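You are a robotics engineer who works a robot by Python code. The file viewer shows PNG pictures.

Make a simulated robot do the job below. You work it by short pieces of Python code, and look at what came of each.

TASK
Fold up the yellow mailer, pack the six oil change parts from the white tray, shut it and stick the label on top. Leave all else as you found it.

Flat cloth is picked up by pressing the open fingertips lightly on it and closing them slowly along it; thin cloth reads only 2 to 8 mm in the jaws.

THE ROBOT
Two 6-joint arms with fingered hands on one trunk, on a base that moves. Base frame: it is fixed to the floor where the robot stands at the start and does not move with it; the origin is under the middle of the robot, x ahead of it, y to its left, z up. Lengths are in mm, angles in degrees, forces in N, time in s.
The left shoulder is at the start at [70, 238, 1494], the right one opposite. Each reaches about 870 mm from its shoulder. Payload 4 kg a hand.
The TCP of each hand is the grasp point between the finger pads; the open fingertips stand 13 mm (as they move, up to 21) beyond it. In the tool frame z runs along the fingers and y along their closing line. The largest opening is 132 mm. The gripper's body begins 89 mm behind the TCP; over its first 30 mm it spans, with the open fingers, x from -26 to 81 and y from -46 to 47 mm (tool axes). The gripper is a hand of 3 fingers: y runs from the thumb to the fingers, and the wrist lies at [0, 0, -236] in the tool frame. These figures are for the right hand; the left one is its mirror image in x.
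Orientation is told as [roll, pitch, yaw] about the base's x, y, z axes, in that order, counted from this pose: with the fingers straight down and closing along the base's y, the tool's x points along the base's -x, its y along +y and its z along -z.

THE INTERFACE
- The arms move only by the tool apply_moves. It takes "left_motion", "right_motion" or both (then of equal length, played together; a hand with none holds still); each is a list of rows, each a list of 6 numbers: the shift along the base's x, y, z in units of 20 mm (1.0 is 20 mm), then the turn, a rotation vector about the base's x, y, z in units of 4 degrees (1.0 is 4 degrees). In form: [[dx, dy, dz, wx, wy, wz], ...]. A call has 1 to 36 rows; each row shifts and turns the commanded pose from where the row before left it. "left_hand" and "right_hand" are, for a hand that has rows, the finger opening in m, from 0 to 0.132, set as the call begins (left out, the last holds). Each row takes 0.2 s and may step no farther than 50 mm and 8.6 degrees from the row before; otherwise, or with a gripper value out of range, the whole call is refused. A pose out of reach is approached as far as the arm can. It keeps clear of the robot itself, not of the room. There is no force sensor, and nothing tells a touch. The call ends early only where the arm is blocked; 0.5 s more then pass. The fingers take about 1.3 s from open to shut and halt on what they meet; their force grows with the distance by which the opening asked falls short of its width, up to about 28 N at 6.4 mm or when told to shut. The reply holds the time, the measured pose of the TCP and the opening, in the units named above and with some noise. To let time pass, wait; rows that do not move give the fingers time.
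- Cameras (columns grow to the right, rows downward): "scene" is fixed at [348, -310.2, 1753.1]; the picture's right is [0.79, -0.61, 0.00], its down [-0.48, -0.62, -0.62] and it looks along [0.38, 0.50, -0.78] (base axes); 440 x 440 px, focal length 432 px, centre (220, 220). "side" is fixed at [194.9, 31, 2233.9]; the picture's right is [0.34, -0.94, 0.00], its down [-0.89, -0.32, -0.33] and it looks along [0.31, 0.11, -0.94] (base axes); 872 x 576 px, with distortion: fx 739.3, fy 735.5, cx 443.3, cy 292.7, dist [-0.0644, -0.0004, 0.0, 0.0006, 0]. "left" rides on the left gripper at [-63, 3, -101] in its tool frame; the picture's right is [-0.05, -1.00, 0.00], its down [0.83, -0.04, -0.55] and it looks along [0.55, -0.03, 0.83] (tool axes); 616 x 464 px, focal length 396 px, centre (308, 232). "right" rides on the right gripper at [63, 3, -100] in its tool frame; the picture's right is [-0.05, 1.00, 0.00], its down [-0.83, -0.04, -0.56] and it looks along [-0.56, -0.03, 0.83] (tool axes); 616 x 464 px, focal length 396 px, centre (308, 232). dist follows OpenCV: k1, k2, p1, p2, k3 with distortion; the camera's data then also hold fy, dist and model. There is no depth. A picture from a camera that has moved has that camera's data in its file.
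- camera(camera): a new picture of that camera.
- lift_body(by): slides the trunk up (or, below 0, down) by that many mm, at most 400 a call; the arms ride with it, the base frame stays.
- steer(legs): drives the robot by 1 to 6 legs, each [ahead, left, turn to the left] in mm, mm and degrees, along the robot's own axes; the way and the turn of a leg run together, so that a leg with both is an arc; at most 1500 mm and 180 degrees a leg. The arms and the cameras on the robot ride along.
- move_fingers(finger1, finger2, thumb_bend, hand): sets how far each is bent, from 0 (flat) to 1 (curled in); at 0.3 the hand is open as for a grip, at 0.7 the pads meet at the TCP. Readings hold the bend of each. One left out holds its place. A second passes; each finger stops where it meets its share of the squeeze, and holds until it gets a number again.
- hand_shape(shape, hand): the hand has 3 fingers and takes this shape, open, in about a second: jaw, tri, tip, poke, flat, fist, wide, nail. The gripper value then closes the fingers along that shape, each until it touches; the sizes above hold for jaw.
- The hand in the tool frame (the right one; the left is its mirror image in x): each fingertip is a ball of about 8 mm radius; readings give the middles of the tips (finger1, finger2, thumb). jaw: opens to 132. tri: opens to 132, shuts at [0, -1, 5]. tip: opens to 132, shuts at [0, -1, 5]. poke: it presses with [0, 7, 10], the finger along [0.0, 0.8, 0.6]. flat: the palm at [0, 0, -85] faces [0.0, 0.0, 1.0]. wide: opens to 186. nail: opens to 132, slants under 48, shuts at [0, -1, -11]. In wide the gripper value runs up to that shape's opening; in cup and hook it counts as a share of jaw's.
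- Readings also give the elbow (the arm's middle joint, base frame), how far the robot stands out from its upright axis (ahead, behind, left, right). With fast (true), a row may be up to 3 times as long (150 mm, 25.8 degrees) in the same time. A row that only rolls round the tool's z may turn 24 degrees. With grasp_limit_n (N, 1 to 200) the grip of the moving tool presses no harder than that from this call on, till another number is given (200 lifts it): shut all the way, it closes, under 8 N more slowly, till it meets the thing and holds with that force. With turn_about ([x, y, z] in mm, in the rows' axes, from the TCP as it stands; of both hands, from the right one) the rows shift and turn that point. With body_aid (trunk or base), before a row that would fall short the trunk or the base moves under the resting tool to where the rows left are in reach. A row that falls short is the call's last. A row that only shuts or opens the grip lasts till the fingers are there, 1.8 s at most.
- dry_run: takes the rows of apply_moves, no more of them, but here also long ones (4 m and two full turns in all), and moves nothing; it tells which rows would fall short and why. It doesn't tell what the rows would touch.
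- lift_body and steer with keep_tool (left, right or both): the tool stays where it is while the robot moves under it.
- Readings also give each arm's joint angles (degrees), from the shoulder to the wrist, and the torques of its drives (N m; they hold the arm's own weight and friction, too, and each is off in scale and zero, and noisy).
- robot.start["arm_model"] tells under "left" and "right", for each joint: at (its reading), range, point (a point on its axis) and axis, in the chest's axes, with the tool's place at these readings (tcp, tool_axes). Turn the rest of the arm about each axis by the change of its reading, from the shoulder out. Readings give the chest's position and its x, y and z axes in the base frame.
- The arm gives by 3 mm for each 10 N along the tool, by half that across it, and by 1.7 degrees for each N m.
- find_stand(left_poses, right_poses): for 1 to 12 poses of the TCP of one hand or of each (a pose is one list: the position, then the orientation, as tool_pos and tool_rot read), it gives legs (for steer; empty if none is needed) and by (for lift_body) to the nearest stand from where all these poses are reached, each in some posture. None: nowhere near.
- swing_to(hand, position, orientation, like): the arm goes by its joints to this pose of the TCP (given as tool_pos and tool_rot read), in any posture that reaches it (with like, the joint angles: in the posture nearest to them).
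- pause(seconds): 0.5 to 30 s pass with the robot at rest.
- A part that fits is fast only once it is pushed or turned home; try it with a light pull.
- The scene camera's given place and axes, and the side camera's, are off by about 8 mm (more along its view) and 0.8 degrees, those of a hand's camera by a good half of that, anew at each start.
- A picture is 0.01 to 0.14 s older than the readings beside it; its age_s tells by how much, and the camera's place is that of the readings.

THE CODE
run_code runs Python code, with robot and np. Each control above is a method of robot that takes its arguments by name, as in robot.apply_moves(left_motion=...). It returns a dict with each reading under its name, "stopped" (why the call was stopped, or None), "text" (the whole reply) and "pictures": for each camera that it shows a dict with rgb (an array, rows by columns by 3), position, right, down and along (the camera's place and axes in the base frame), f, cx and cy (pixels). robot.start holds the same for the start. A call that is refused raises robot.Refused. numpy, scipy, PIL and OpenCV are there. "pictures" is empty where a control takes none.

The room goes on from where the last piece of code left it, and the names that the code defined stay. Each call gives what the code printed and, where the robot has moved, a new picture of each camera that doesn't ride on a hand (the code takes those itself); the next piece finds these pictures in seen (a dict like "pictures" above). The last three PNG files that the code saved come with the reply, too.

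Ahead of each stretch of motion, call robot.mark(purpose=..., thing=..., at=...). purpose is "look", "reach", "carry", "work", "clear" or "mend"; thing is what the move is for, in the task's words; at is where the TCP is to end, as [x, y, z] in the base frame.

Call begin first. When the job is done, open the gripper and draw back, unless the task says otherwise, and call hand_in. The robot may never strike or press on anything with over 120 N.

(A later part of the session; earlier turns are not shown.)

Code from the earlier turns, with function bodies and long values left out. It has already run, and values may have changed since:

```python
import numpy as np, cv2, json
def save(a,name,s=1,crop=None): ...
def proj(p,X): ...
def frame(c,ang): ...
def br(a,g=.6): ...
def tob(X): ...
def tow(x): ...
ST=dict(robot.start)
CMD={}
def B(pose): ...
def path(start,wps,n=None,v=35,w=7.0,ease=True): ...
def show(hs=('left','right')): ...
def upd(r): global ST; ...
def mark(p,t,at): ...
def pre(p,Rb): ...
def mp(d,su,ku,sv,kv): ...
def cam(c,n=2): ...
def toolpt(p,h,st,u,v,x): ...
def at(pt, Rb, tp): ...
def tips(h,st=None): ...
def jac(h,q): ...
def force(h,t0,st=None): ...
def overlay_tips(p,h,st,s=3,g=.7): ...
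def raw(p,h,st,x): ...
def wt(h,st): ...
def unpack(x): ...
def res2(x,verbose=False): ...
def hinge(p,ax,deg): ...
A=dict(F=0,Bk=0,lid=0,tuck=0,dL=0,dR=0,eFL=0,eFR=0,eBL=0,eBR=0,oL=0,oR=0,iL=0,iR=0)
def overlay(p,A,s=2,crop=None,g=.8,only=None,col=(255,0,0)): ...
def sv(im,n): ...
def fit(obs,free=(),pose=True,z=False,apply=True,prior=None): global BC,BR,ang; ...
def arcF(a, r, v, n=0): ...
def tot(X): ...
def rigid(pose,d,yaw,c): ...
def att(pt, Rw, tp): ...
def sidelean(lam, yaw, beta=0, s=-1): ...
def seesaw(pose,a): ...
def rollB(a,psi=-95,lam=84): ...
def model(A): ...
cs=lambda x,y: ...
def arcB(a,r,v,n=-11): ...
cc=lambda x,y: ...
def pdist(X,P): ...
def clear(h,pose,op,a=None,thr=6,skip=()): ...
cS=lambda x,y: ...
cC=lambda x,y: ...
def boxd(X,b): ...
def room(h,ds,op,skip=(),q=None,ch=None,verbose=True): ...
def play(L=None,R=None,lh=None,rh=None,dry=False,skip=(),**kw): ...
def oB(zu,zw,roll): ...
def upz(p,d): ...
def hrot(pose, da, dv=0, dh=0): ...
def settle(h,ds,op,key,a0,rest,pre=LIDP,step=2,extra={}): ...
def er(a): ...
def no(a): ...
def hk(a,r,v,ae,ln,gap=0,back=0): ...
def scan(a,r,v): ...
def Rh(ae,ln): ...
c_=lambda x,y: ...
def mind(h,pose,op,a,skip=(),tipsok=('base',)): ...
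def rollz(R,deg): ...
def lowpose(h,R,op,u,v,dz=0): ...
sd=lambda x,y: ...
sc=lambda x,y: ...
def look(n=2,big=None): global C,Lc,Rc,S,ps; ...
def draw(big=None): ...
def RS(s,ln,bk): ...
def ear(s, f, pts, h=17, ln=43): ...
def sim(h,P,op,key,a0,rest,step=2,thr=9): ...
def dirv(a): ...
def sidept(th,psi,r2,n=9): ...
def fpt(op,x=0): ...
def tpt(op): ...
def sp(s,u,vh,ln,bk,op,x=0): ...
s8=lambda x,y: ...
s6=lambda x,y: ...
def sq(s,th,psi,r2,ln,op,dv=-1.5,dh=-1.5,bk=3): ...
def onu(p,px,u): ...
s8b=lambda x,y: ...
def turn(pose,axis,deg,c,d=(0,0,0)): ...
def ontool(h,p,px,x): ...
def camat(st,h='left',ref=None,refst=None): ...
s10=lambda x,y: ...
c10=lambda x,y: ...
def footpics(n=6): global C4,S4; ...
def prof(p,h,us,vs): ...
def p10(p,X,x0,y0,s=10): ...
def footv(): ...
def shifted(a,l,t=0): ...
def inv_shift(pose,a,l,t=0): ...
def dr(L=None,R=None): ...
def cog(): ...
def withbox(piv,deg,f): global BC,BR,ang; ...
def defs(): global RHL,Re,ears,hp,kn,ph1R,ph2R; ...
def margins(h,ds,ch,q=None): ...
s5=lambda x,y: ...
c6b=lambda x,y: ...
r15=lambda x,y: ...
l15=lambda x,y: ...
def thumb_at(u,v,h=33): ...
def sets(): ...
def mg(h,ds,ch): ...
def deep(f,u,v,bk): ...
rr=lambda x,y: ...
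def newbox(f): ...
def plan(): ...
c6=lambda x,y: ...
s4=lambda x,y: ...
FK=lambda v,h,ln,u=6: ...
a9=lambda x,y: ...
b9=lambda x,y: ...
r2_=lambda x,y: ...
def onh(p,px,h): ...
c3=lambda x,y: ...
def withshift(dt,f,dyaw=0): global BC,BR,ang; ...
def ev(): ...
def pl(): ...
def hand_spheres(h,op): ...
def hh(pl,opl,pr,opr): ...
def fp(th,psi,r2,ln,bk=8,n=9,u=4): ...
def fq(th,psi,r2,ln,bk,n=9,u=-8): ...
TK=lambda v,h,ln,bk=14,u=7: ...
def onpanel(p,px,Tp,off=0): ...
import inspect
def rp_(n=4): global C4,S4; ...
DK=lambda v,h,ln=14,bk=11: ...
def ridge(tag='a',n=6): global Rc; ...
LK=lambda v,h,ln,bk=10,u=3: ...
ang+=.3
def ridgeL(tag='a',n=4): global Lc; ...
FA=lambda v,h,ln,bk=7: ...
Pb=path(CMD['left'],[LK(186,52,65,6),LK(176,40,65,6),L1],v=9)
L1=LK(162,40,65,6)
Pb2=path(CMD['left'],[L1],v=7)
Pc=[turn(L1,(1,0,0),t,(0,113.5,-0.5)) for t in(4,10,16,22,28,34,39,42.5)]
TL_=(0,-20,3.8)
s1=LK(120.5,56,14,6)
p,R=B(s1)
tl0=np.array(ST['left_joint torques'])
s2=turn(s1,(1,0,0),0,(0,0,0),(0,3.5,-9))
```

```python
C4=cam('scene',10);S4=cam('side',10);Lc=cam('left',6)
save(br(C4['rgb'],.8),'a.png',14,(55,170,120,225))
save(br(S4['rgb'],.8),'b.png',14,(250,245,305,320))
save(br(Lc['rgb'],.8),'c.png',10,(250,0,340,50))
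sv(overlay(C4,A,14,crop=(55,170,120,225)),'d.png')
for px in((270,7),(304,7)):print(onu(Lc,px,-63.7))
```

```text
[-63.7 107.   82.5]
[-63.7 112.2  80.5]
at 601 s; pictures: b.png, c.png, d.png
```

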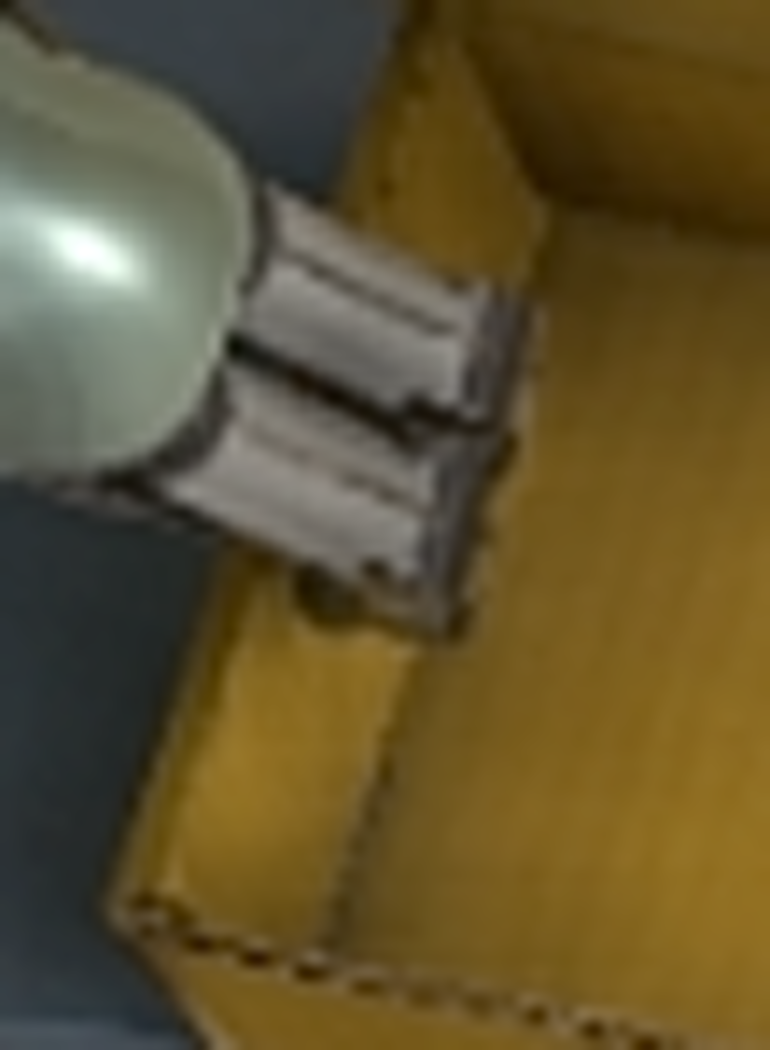

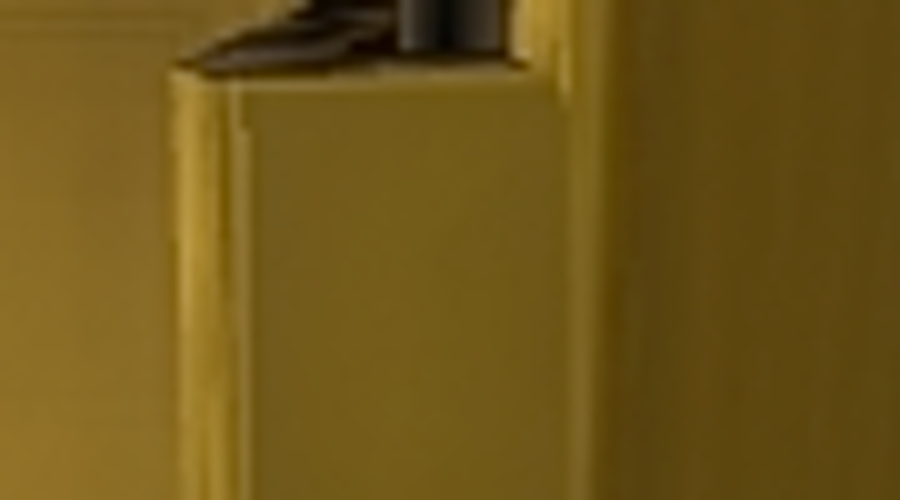

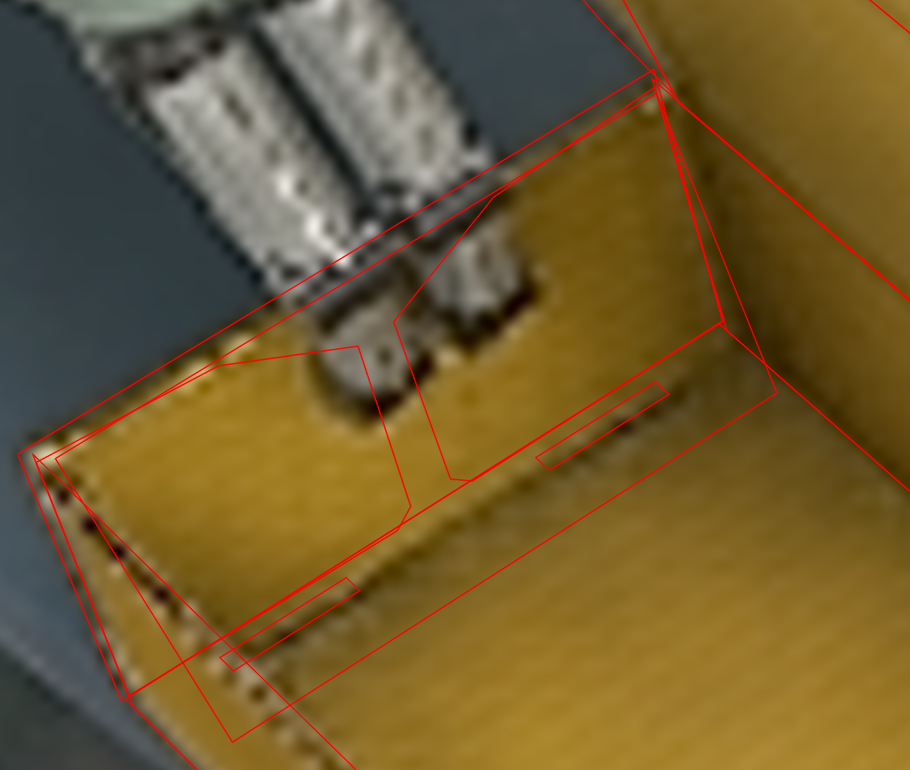

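```python
s3=turn(s2,(1,0,0),0,(0,0,0),(0,1.5,-20))
mark('work','yellow mailer: press the left tabs into their slots',s3[0])
play(L=path(CMD['left'],[s3],v=4));print(ST['left_fingertips'],ST['left_width'],tips('left'),force('left',tl0),tips('right'));show()
def lf_():
    global C4,Lc
    C4=cam('scene',8);Lc=cam('left',4)
    save(br(C4['rgb'],.8),'a.png',14,(55,170,120,225));save(br(Lc['rgb'],.8),'c.png',7,(230,0,360,90))
lf_()
```

```text
[[-11.9, 12.2, 2.9], [13.1, 11.7, 3.7], [0.8, -7.0, -2.2]] 16.9 [[-10.   97.3  50. ]
 [ 15.   97.7  52.1]
 [  2.6 117.2  52. ]] [-4.9  4.2 29.7] [[  75.4 -107.3   43.5]
 [  88.2 -128.5   27. ]
 [ -78.7  -99.9   40.5]]
left box pos [  1.8 109.9  51.4] meas-cmd [-0.3  2.9 16. ] rot dev [ 0.4 -0.8  0.1] w 16.9 wide q [-0.5, 1.9, 0.0, 93.7, 16.0, -88.2, -97.0] tq [-2.67, -3.08, -0.11, -5.13, 0.67, 0.29, -0.03]
right box pos [  -5.1 -109.1   38.9] meas-cmd [ 0.2 -2.5  0.7] rot dev [ 0.1 -0.2 -0. ] w 138.7 fingers q [-4.1, -3.1, 0.0, 78.4, 53.3, -73.3, -3.3] tq [5.56, -5.33, -0.04, 5.0, 1.2, -0.65, -0.06]
at 603 s; pictures: scene, side, a.png, c.png
```

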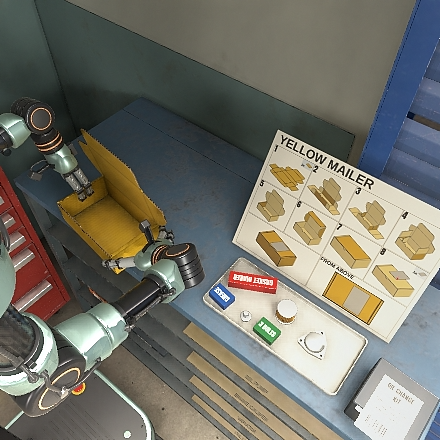

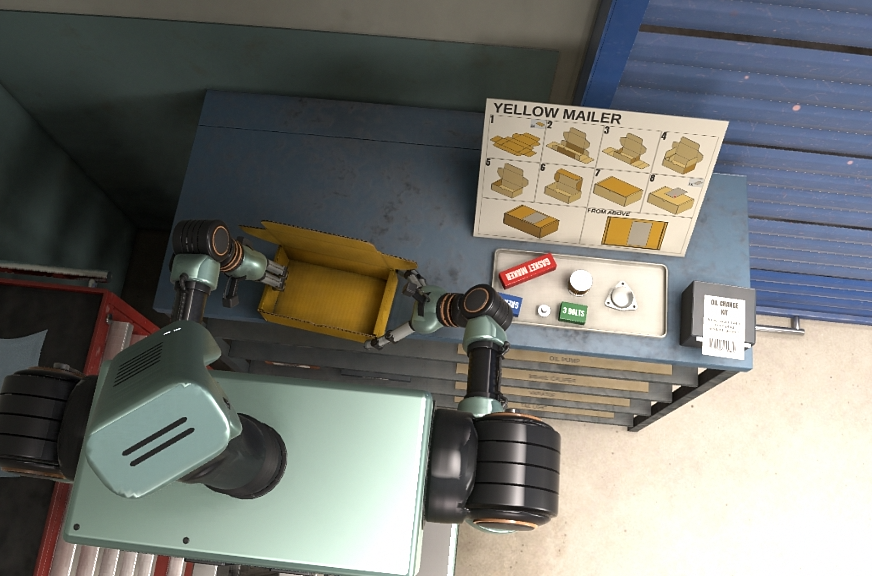

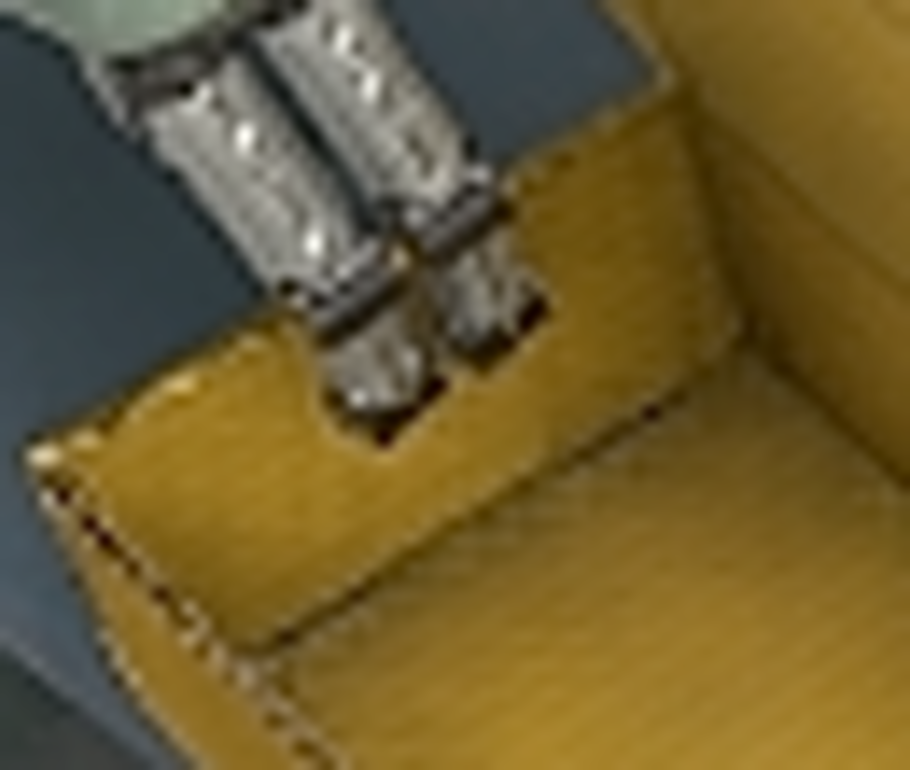

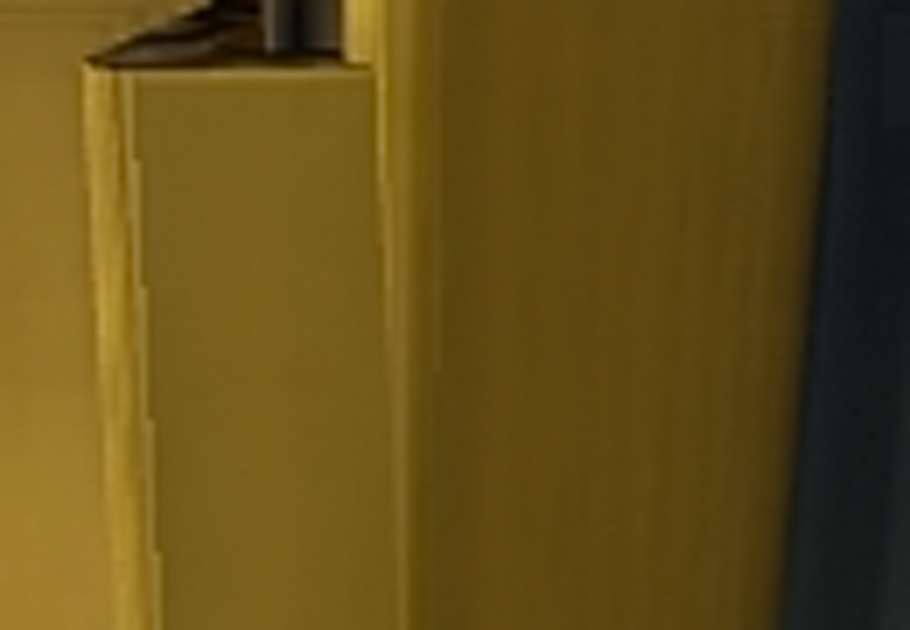

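```python
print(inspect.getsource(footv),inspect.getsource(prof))
C4=cam('scene',16);S4=cam('side',16);Rc=cam('right',3)
from scipy.ndimage import map_coordinates
def pv(p,us,vs,h):
    g=p['rgb'].astype(float).mean(2);o=[]
    for v in vs:
        px=proj(p,tow(np.array([(u,v,h) for u in us])));o.append(map_coordinates(g,[px[:,1],px[:,0]],order=3).mean())
    return np.array(o)
vs=np.arange(92,112,1.)
for nm,p in(('scene',C4),('side',S4)):
    for us in(np.arange(24,46,1.),np.arange(-10,10,1.),np.arange(-40,-24,1.)):
        print(nm,us[0],pv(p,us,vs,0).round().astype(int))
print(vs)
print([onh(Rc,px,-2).round(1) for px in((165,302),(350,277),(520,255))])
sv(overlay(Rc,A,2),'a.png')
```

```text
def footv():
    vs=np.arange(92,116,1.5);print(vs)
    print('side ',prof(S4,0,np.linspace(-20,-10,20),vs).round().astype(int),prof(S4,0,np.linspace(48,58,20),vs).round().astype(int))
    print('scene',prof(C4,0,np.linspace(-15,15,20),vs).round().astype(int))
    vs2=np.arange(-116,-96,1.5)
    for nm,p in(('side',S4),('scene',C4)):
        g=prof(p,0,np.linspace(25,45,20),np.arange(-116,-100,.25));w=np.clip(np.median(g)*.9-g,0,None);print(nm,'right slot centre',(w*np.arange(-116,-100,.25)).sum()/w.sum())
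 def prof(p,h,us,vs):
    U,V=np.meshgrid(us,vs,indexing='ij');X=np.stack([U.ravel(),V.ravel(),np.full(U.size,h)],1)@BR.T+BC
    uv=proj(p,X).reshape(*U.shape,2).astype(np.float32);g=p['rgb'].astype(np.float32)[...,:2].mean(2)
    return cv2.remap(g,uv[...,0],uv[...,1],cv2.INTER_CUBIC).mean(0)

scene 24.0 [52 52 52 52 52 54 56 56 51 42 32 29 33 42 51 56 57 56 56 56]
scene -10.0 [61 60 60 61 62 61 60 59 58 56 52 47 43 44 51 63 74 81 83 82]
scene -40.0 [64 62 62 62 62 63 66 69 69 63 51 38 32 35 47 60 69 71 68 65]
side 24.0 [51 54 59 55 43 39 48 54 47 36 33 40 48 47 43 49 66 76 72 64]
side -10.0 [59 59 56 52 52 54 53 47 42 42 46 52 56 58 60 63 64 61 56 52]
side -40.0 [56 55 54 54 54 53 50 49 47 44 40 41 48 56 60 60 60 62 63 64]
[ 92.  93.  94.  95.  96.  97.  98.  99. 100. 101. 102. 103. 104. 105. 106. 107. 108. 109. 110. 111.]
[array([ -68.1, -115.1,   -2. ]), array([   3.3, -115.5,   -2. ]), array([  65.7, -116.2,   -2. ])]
at 603 s; pictures: a.png
```

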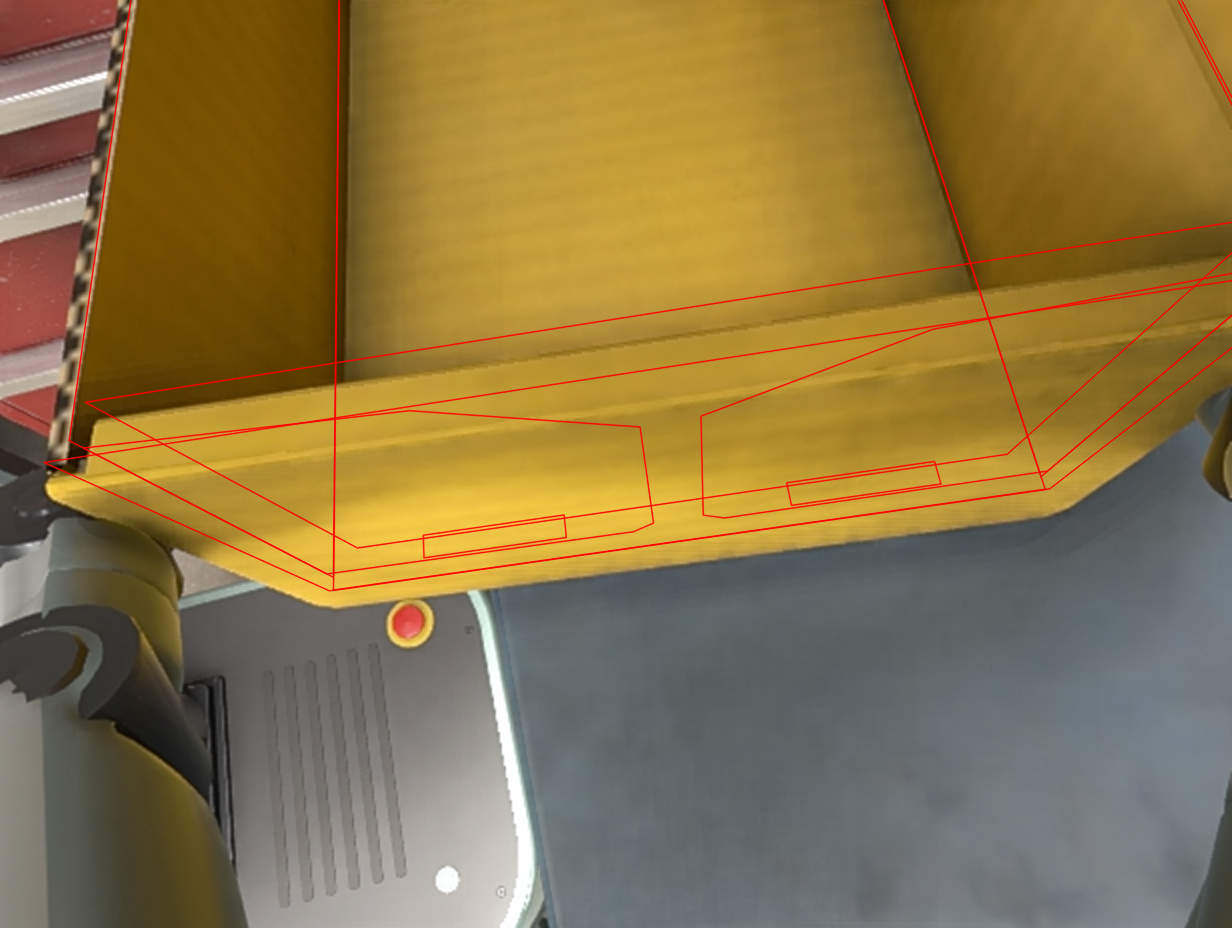

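```python
BC,BR=frame(tow((0,-3.4,0)),ang)
s4=turn(s3,(1,0,0),0,(0,0,0),(0,0,15))
mark('mend','left inner wall of the mailer',s4[0])
play(L=path(CMD['left'],[s4],n=3));play(L=[s4]*3,lh=9)
def foot():
    global C4
    C4=cam('scene',8);vs=np.arange(90,114,1.);print(vs.astype(int))
    for us in(np.arange(24,46,1.),np.arange(-10,10,1.),np.arange(-40,-24,1.)):print(pv(C4,us,vs,0).round().astype(int))
print(ST['left_fingertips'],ST['left_width'],tips('left'),force('left',tl0));show();foot();lf_()
```

```text
[[-11.5, 11.0, 3.5], [13.1, 11.7, 3.7], [-0.4, -8.6, -0.5]] 15.0 [[ -8.5 100.5  51.6]
 [ 16.   99.9  54.1]
 [  2.5 120.5  52.1]] [0.5 2.8 1.1]
left box pos [  2.8 112.   53.6] meas-cmd [0.7 1.6 3.2] rot dev [0.6 0.  0.3] w 15.0 wide q [-0.7, 1.6, 0.0, 94.7, 15.4, -89.4, -96.6] tq [4.18, -3.85, -0.1, 4.15, 1.68, -0.24, 0.0]
right box pos [  -4.1 -105.7   37.9] meas-cmd [ 1.2 -2.5 -0.3] rot dev [-0.  -0.1  0.2] w 138.9 fingers q [-4.3, -3.1, 0.0, 78.8, 53.3, -73.5, -3.4] tq [6.37, -5.35, -0.25, 5.29, 1.39, -0.1, -0.01]
[ 90  91  92  93  94  95  96  97  98  99 100 101 102 103 104 105 106 107 108 109 110 111 112 113]
[60 59 58 56 55 54 54 54 53 54 55 57 57 54 46 36 30 31 39 51 60 63 63 61]
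[71 71 71 69 66 64 62 62 62 63 62 61 60 58 56 53 48 44 44 49 60 72 81 84]
[72 72 72 70 68 66 65 64 64 64 65 67 69 69 63 52 39 31 35 48 62 71 71 68]
at 605 s; pictures: scene, side, a.png, c.png
```

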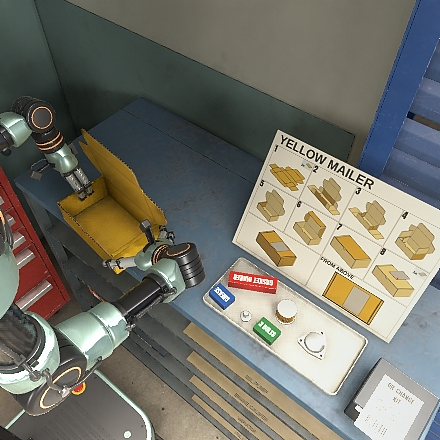

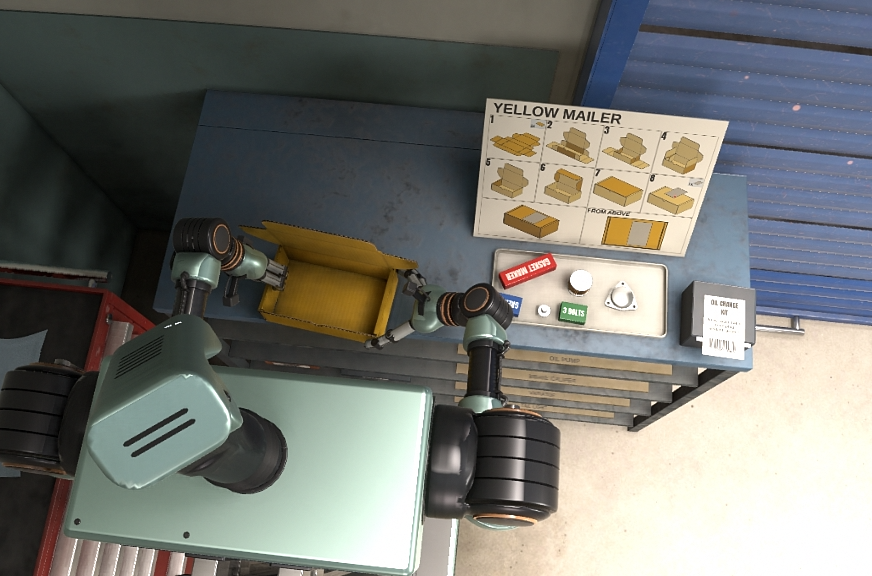

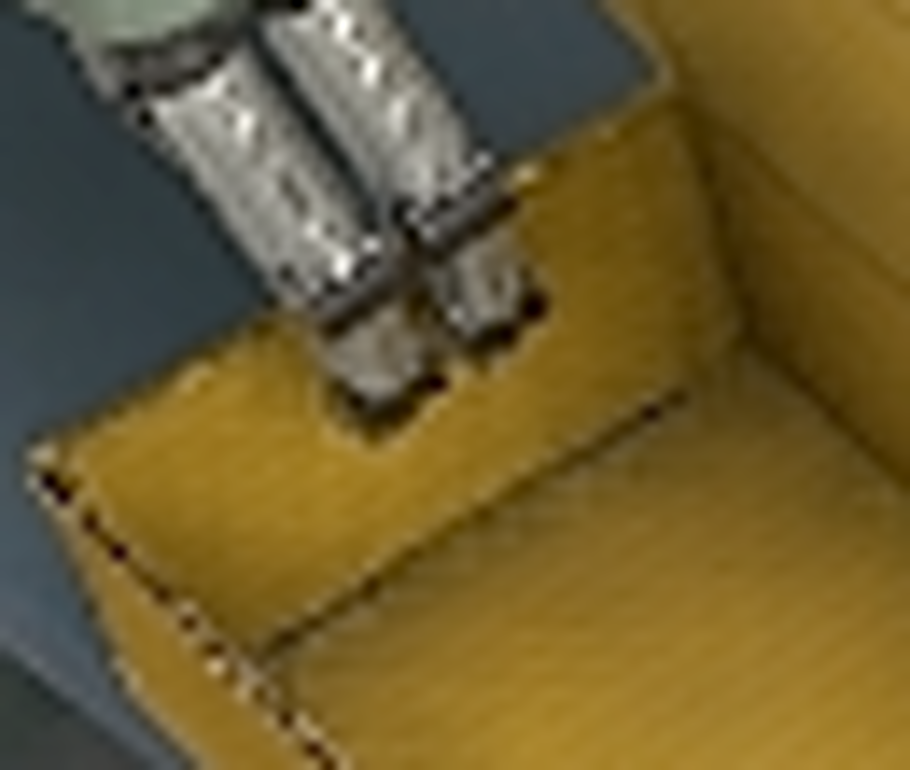

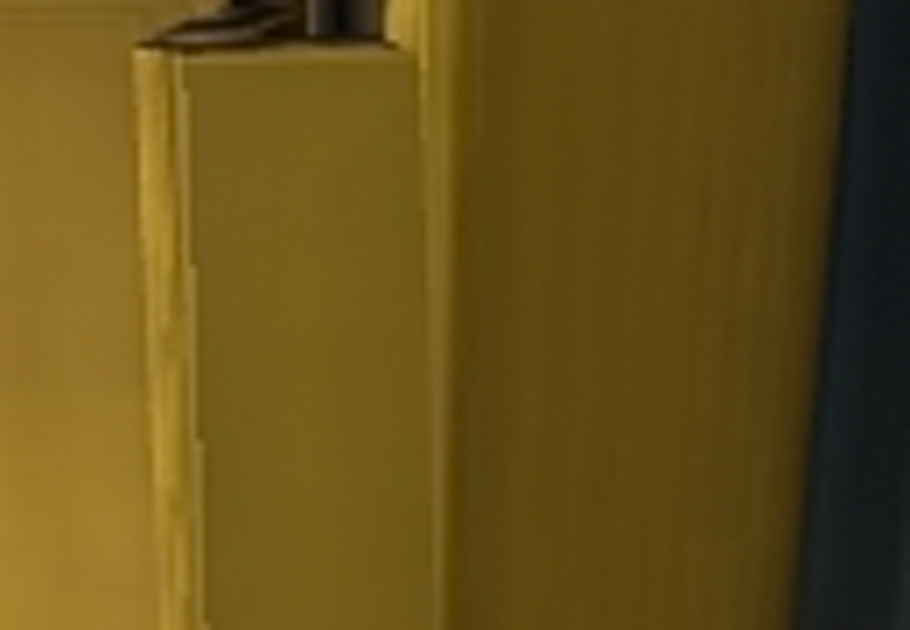

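```python
play(L=[s4]*3,lh=9,grasp_limit_n=11)
print(ST['left_fingertips'],ST['left_width'],tips('left'),force('left',tl0));show();foot();lf_()
```

```text
[[-11.5, 11.0, 3.5], [12.1, 10.8, 4.9], [0.0, -10.3, 0.5]] 13.5 [[-10.7 100.6  52. ]
 [ 12.9 100.6  53. ]
 [  0.8 122.1  51.2]] [-0.1  1.4  2.5]
left box pos [  0.6 112.1  54. ] meas-cmd [-1.5  1.7  3.6] rot dev [0.6 0.  0.4] w 13.5 wide q [-0.7, 1.5, 0.0, 94.7, 15.4, -89.4, -96.6] tq [4.19, -3.08, -0.1, 3.78, 1.27, -0.09, -0.02]
right box pos [  -4.2 -105.8   37.8] meas-cmd [ 1.1 -2.6 -0.4] rot dev [-0.  -0.1  0.2] w 138.9 fingers q [-4.3, -3.1, 0.0, 78.8, 53.3, -73.5, -3.4] tq [6.3, -5.67, -0.25, 5.44, 1.25, -0.06, -0.02]
[ 90  91  92  93  94  95  96  97  98  99 100 101 102 103 104 105 106 107 108 109 110 111 112 113]
[60 59 58 56 55 54 54 54 53 53 55 56 57 53 45 34 28 30 40 52 61 63 62 59]
[70 70 69 67 65 62 61 60 61 62 61 60 59 58 56 53 48 44 44 50 60 72 80 83]
[72 72 71 70 68 65 64 63 63 63 64 66 68 68 62 51 38 32 37 51 64 71 70 66]
at 606 s; pictures: scene, side, a.png, c.png
```

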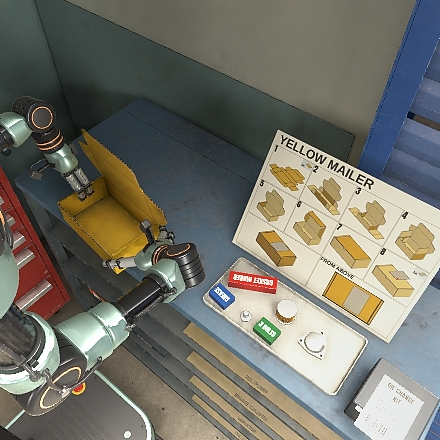

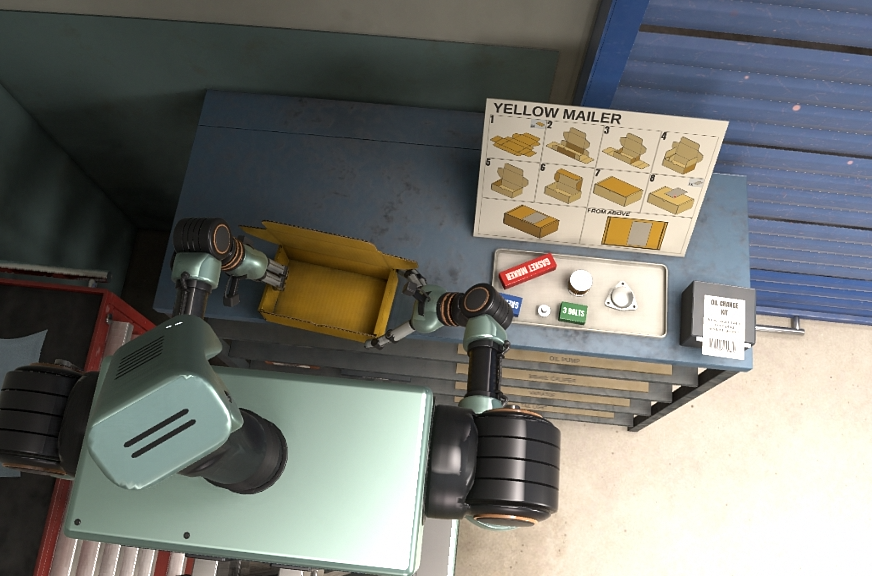

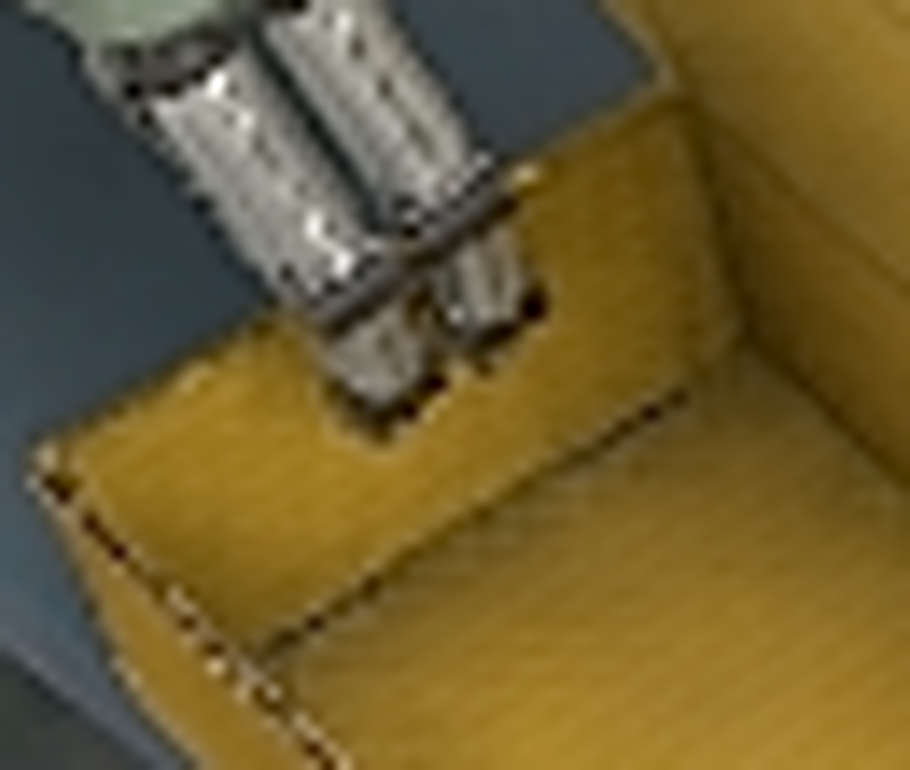

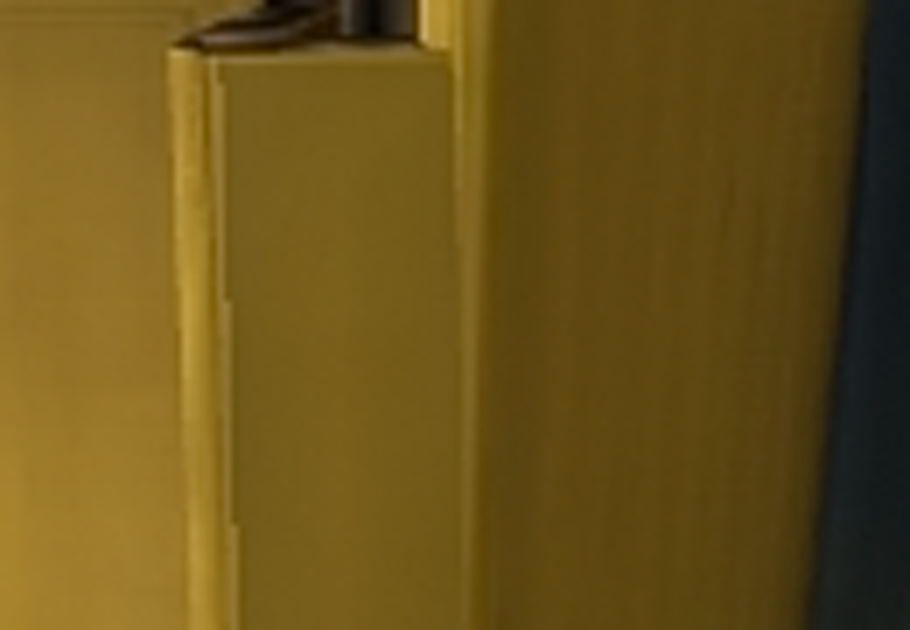

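```python
print(ST['left_bend'])
r=upd(robot.move_fingers(finger1=0.665,finger2=0.665,hand='left'))
print(ST['left_fingertips'],ST['left_bend'],tips('left'),force('left',tl0));show();foot();lf_()
```

```text
[0.69, 0.68, 0.66]
[[-12.7, 17.6, 4.3], [11.8, 17.0, 4.2], [-0.5, -12.0, 1.4]] [0.65, 0.65, 0.65] [[-11.6  91.1  52.9]
 [ 12.8  91.8  55.4]
 [  0.8 120.6  50.2]] [ 1.2 -1.  -1. ]
left box pos [  0.9 109.3  54.3] meas-cmd [-1.2 -1.1  3.9] rot dev [0.5 0.1 0.4] w 17.0 fingers q [-0.7, 1.4, 0.0, 94.5, 15.4, -89.3, -96.6] tq [4.82, -1.96, -0.04, 4.79, 0.89, -0.27, -0.02]
right box pos [  -4.  -105.8   38. ] meas-cmd [ 1.3 -2.6 -0.2] rot dev [-0.  -0.1  0.2] w 138.9 fingers q [-4.3, -3.1, 0.0, 78.8, 53.3, -73.5, -3.3] tq [6.45, -5.16, 0.0, 5.08, 1.09, 0.02, 0.0]
[ 90  91  92  93  94  95  96  97  98  99 100 101 102 103 104 105 106 107 108 109 110 111 112 113]
[57 68 75 76 73 70 70 71 73 74 75 75 74 74 74 75 77 79 80 81 81 80 79 79]
[ 46  62  83 100 109 108 103  99  98 100 102 101 100  97  96  96  97  98 100 100  99  97  94  92]
[47 62 77 85 85 80 75 73 74 76 78 80 80 80 79 79 81 83 85 87 87 87 86 86]
at 607 s; pictures: scene, side, a.png, c.png
```

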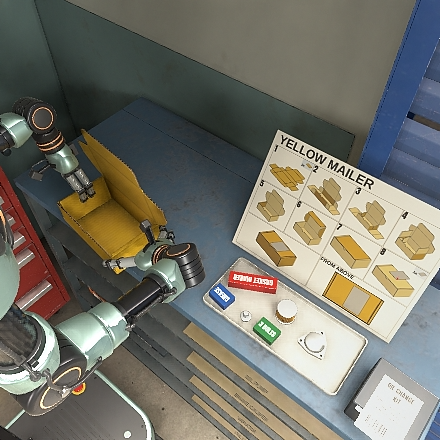

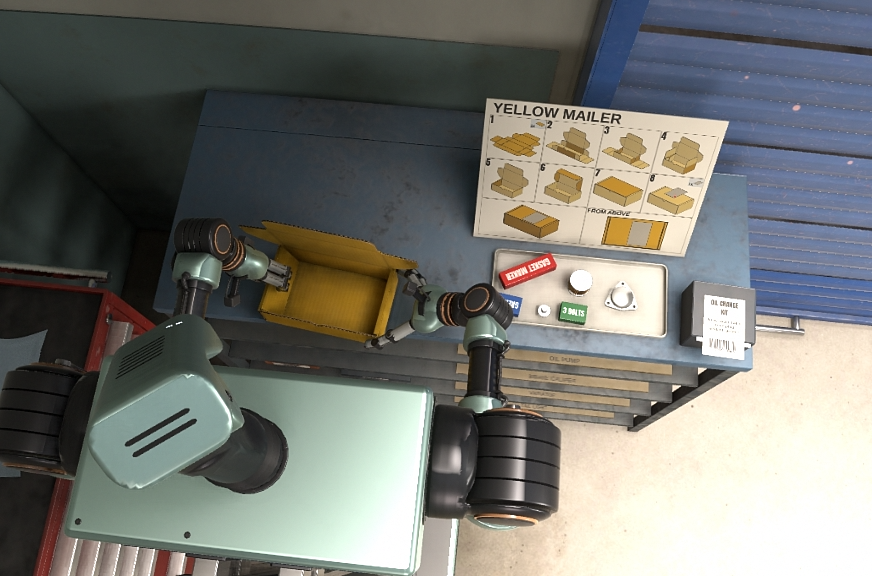

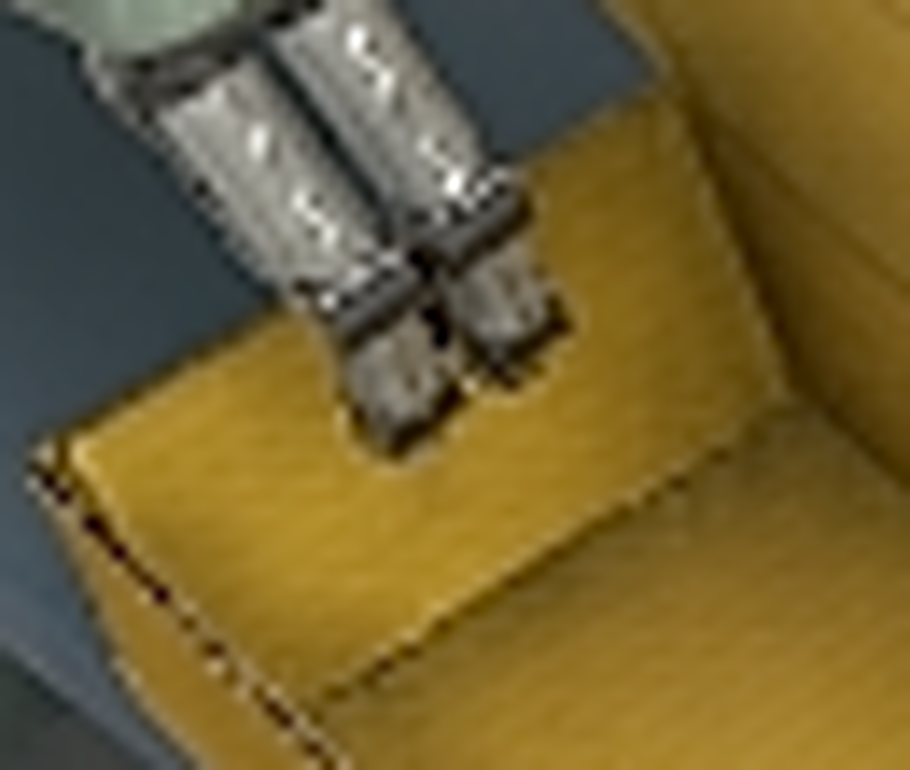

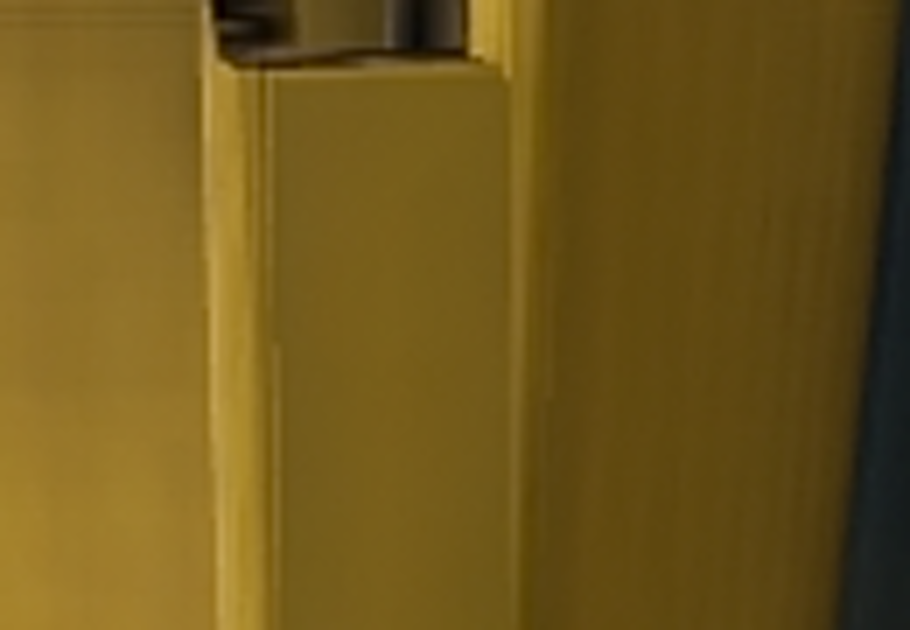

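```python
s5=turn(s4,(1,0,0),0,(0,0,0),(0,0,-11))
mark('work','yellow mailer: press the left tabs into their slots',s5[0])
play(L=path(CMD['left'],[s5],n=3,ease=False));print(ST['left_fingertips'],tips('left'),force('left',tl0));show(('left',))
s6=turn(s5,(1,0,0),0,(0,0,0),(0,2.5,-13))
play(L=path(s5,[s6],n=4,ease=False),lh=0,grasp_limit_n=200)
print(ST['left_fingertips'],ST['left_bend'],tips('left'),force('left',tl0));show();foot();lf_()
```

```text
[[-12.4, 17.1, 3.4], [11.8, 17.0, 4.2], [-0.5, -12.0, 1.4]] [[-10.6  93.   42.3]
 [ 13.6  93.   44.1]
 [  1.7 121.8  38.7]] [ 1.3 -1.7 -0.1]
left box pos [  1.8 110.5  42.9] meas-cmd [-0.3  0.1  3.5] rot dev [0.3 0.  0.3] w 16.6 fingers q [-0.7, 1.4, 0.0, 92.7, 15.5, -87.5, -97.1] tq [4.35, -1.24, -0.18, 4.49, 0.73, -0.26, -0.04]
[[-11.6, 11.7, 2.6], [12.0, 11.8, 2.5], [-0.1, -7.2, -1.3]] [0.69, 0.68, 0.67] [[ -9.2 101.9  36.4]
 [ 14.2 101.9  39.2]
 [  2.3 121.2  37.1]] [-2.9 -0.3 15.8]
left box pos [  2.3 113.9  37.5] meas-cmd [ 0.2  1.  11.1] rot dev [ 0.4 -0.4  0.1] w 17.6 wide q [-0.3, 1.8, 0.0, 90.9, 16.0, -86.0, -97.7] tq [1.32, -1.17, -0.07, -0.32, 0.35, 0.35, -0.01]
right box pos [  -5.3 -105.3   37. ] meas-cmd [ 0.  -2.1 -1.2] rot dev [ 0.1 -0.1  0.1] w 138.9 fingers q [-4.1, -3.1, 0.0, 78.5, 53.3, -73.4, -3.3] tq [5.67, -4.94, -0.07, 4.91, 0.97, -0.36, -0.05]
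[ 90  91  92  93  94  95  96  97  98  99 100 101 102 103 104 105 106 107 108 109 110 111 112 113]
[57 57 56 55 53 52 52 52 52 53 54 56 56 53 45 35 29 30 38 49 56 58 57 54]
[64 64 64 62 60 57 56 56 57 58 57 56 55 54 52 50 46 43 43 47 54 62 67 68]
[69 69 69 67 65 63 61 60 60 60 61 62 63 63 60 51 40 33 35 44 54 60 61 59]
at 609 s; pictures: scene, side, a.png, c.png
```

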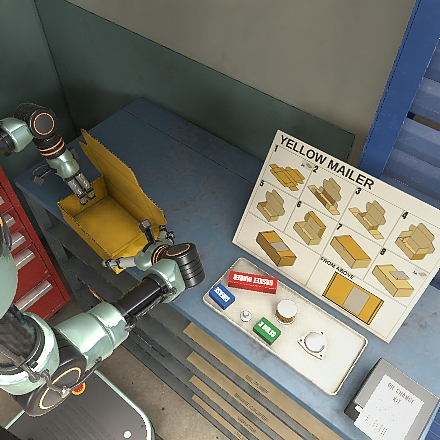

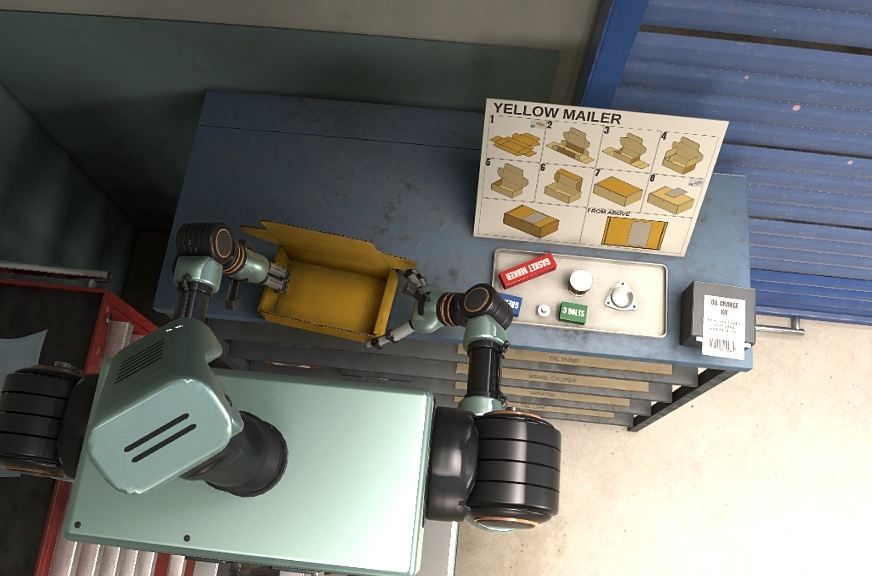

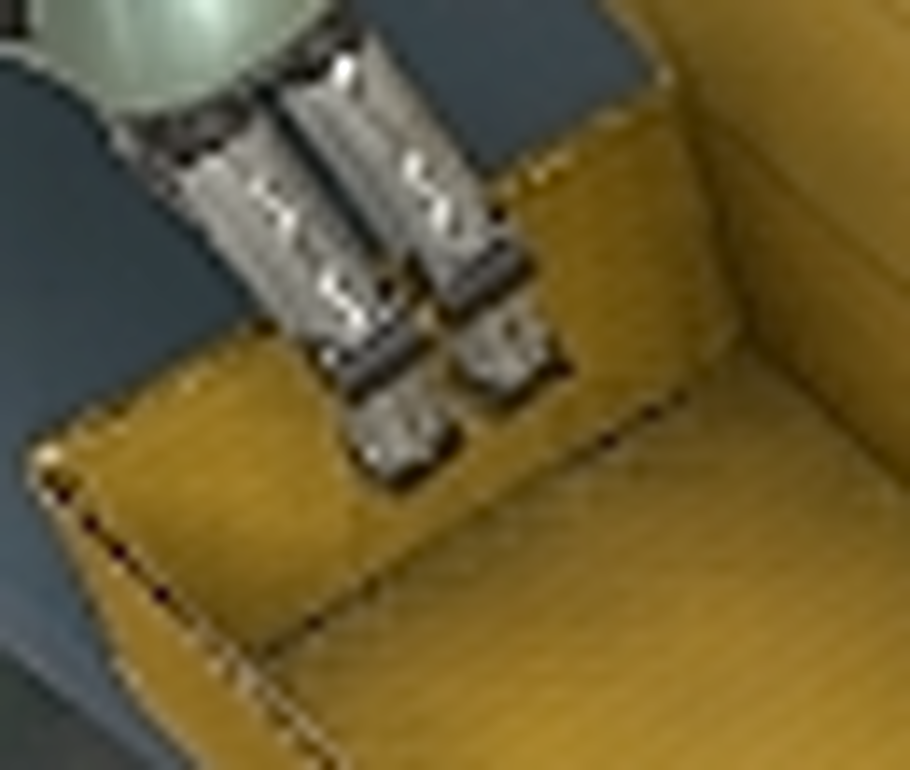

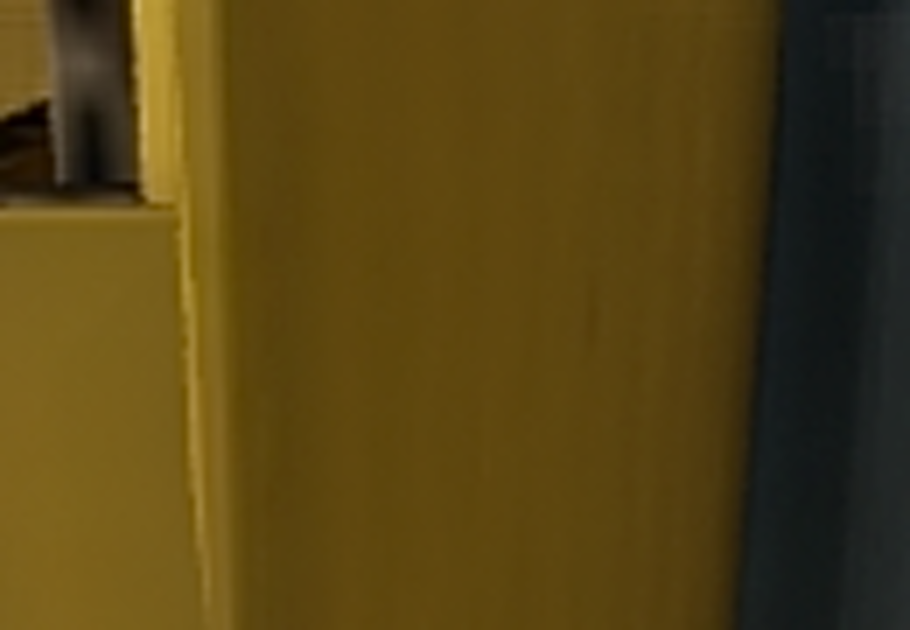

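```python
def ridgeL(tag='c',n=4):
    global Lc
    Lc=cam('left',n);x=int(proj(Lc,tow((-63.7,108,72)))[0][0]);save(br(Lc['rgb'],.8),tag+'.png',7,(x-65,0,x+65,120));print('cam',tob(Lc['position']))
ridgeL('b')
s7=turn(s6,(1,0,0),0,(0,0,0),(0,0,-20))
play(L=path(CMD['left'],[s7],v=4))
print(ST['left_fingertips'],ST['left_bend'],tips('left'),force('left',tl0));show();foot();lf_();ridgeL('c')
```

```text
cam [-75.5 136.1 131.4]
[[-11.9, 14.9, 3.5], [12.3, 14.9, 4.1], [0.1, -2.9, -4.6]] [0.67, 0.66, 0.67] [[ -8.8 100.9  21.5]
 [ 15.3 100.8  23.8]
 [  2.6 120.2  26.5]] [-4.2  4.4 29.2]
left box pos [  3.  116.3  22.7] meas-cmd [ 0.8  3.4 16.3] rot dev [ 0.1 -0.8  0.1] w 20.2 wide q [0.2, 2.3, 0.0, 87.7, 16.9, -83.1, -98.6] tq [-2.66, -4.33, -0.1, -4.82, 0.43, 0.1, -0.05]
right box pos [  -5.3 -106.8   38.9] meas-cmd [ 0.  -3.6  0.7] rot dev [ 0.1 -0.2  0.1] w 138.9 fingers q [-4.2, -3.1, 0.0, 78.6, 53.3, -73.4, -3.3] tq [5.93, -5.13, -0.19, 4.86, 1.08, -0.5, -0.06]
[ 90  91  92  93  94  95  96  97  98  99 100 101 102 103 104 105 106 107 108 109 110 111 112 113]
[54 54 53 52 51 50 50 50 50 50 50 52 52 50 44 36 29 27 30 36 43 49 52 50]
[60 60 59 58 57 55 53 53 53 52 52 51 50 50 49 48 47 46 45 45 46 45 41 36]
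[66 66 65 64 62 60 59 58 58 59 60 60 61 60 57 49 39 34 36 46 56 62 61 59]
cam [-73.9 139.6 115.3]
at 610 s; pictures: scene, side, b.png, a.png, c.png
```

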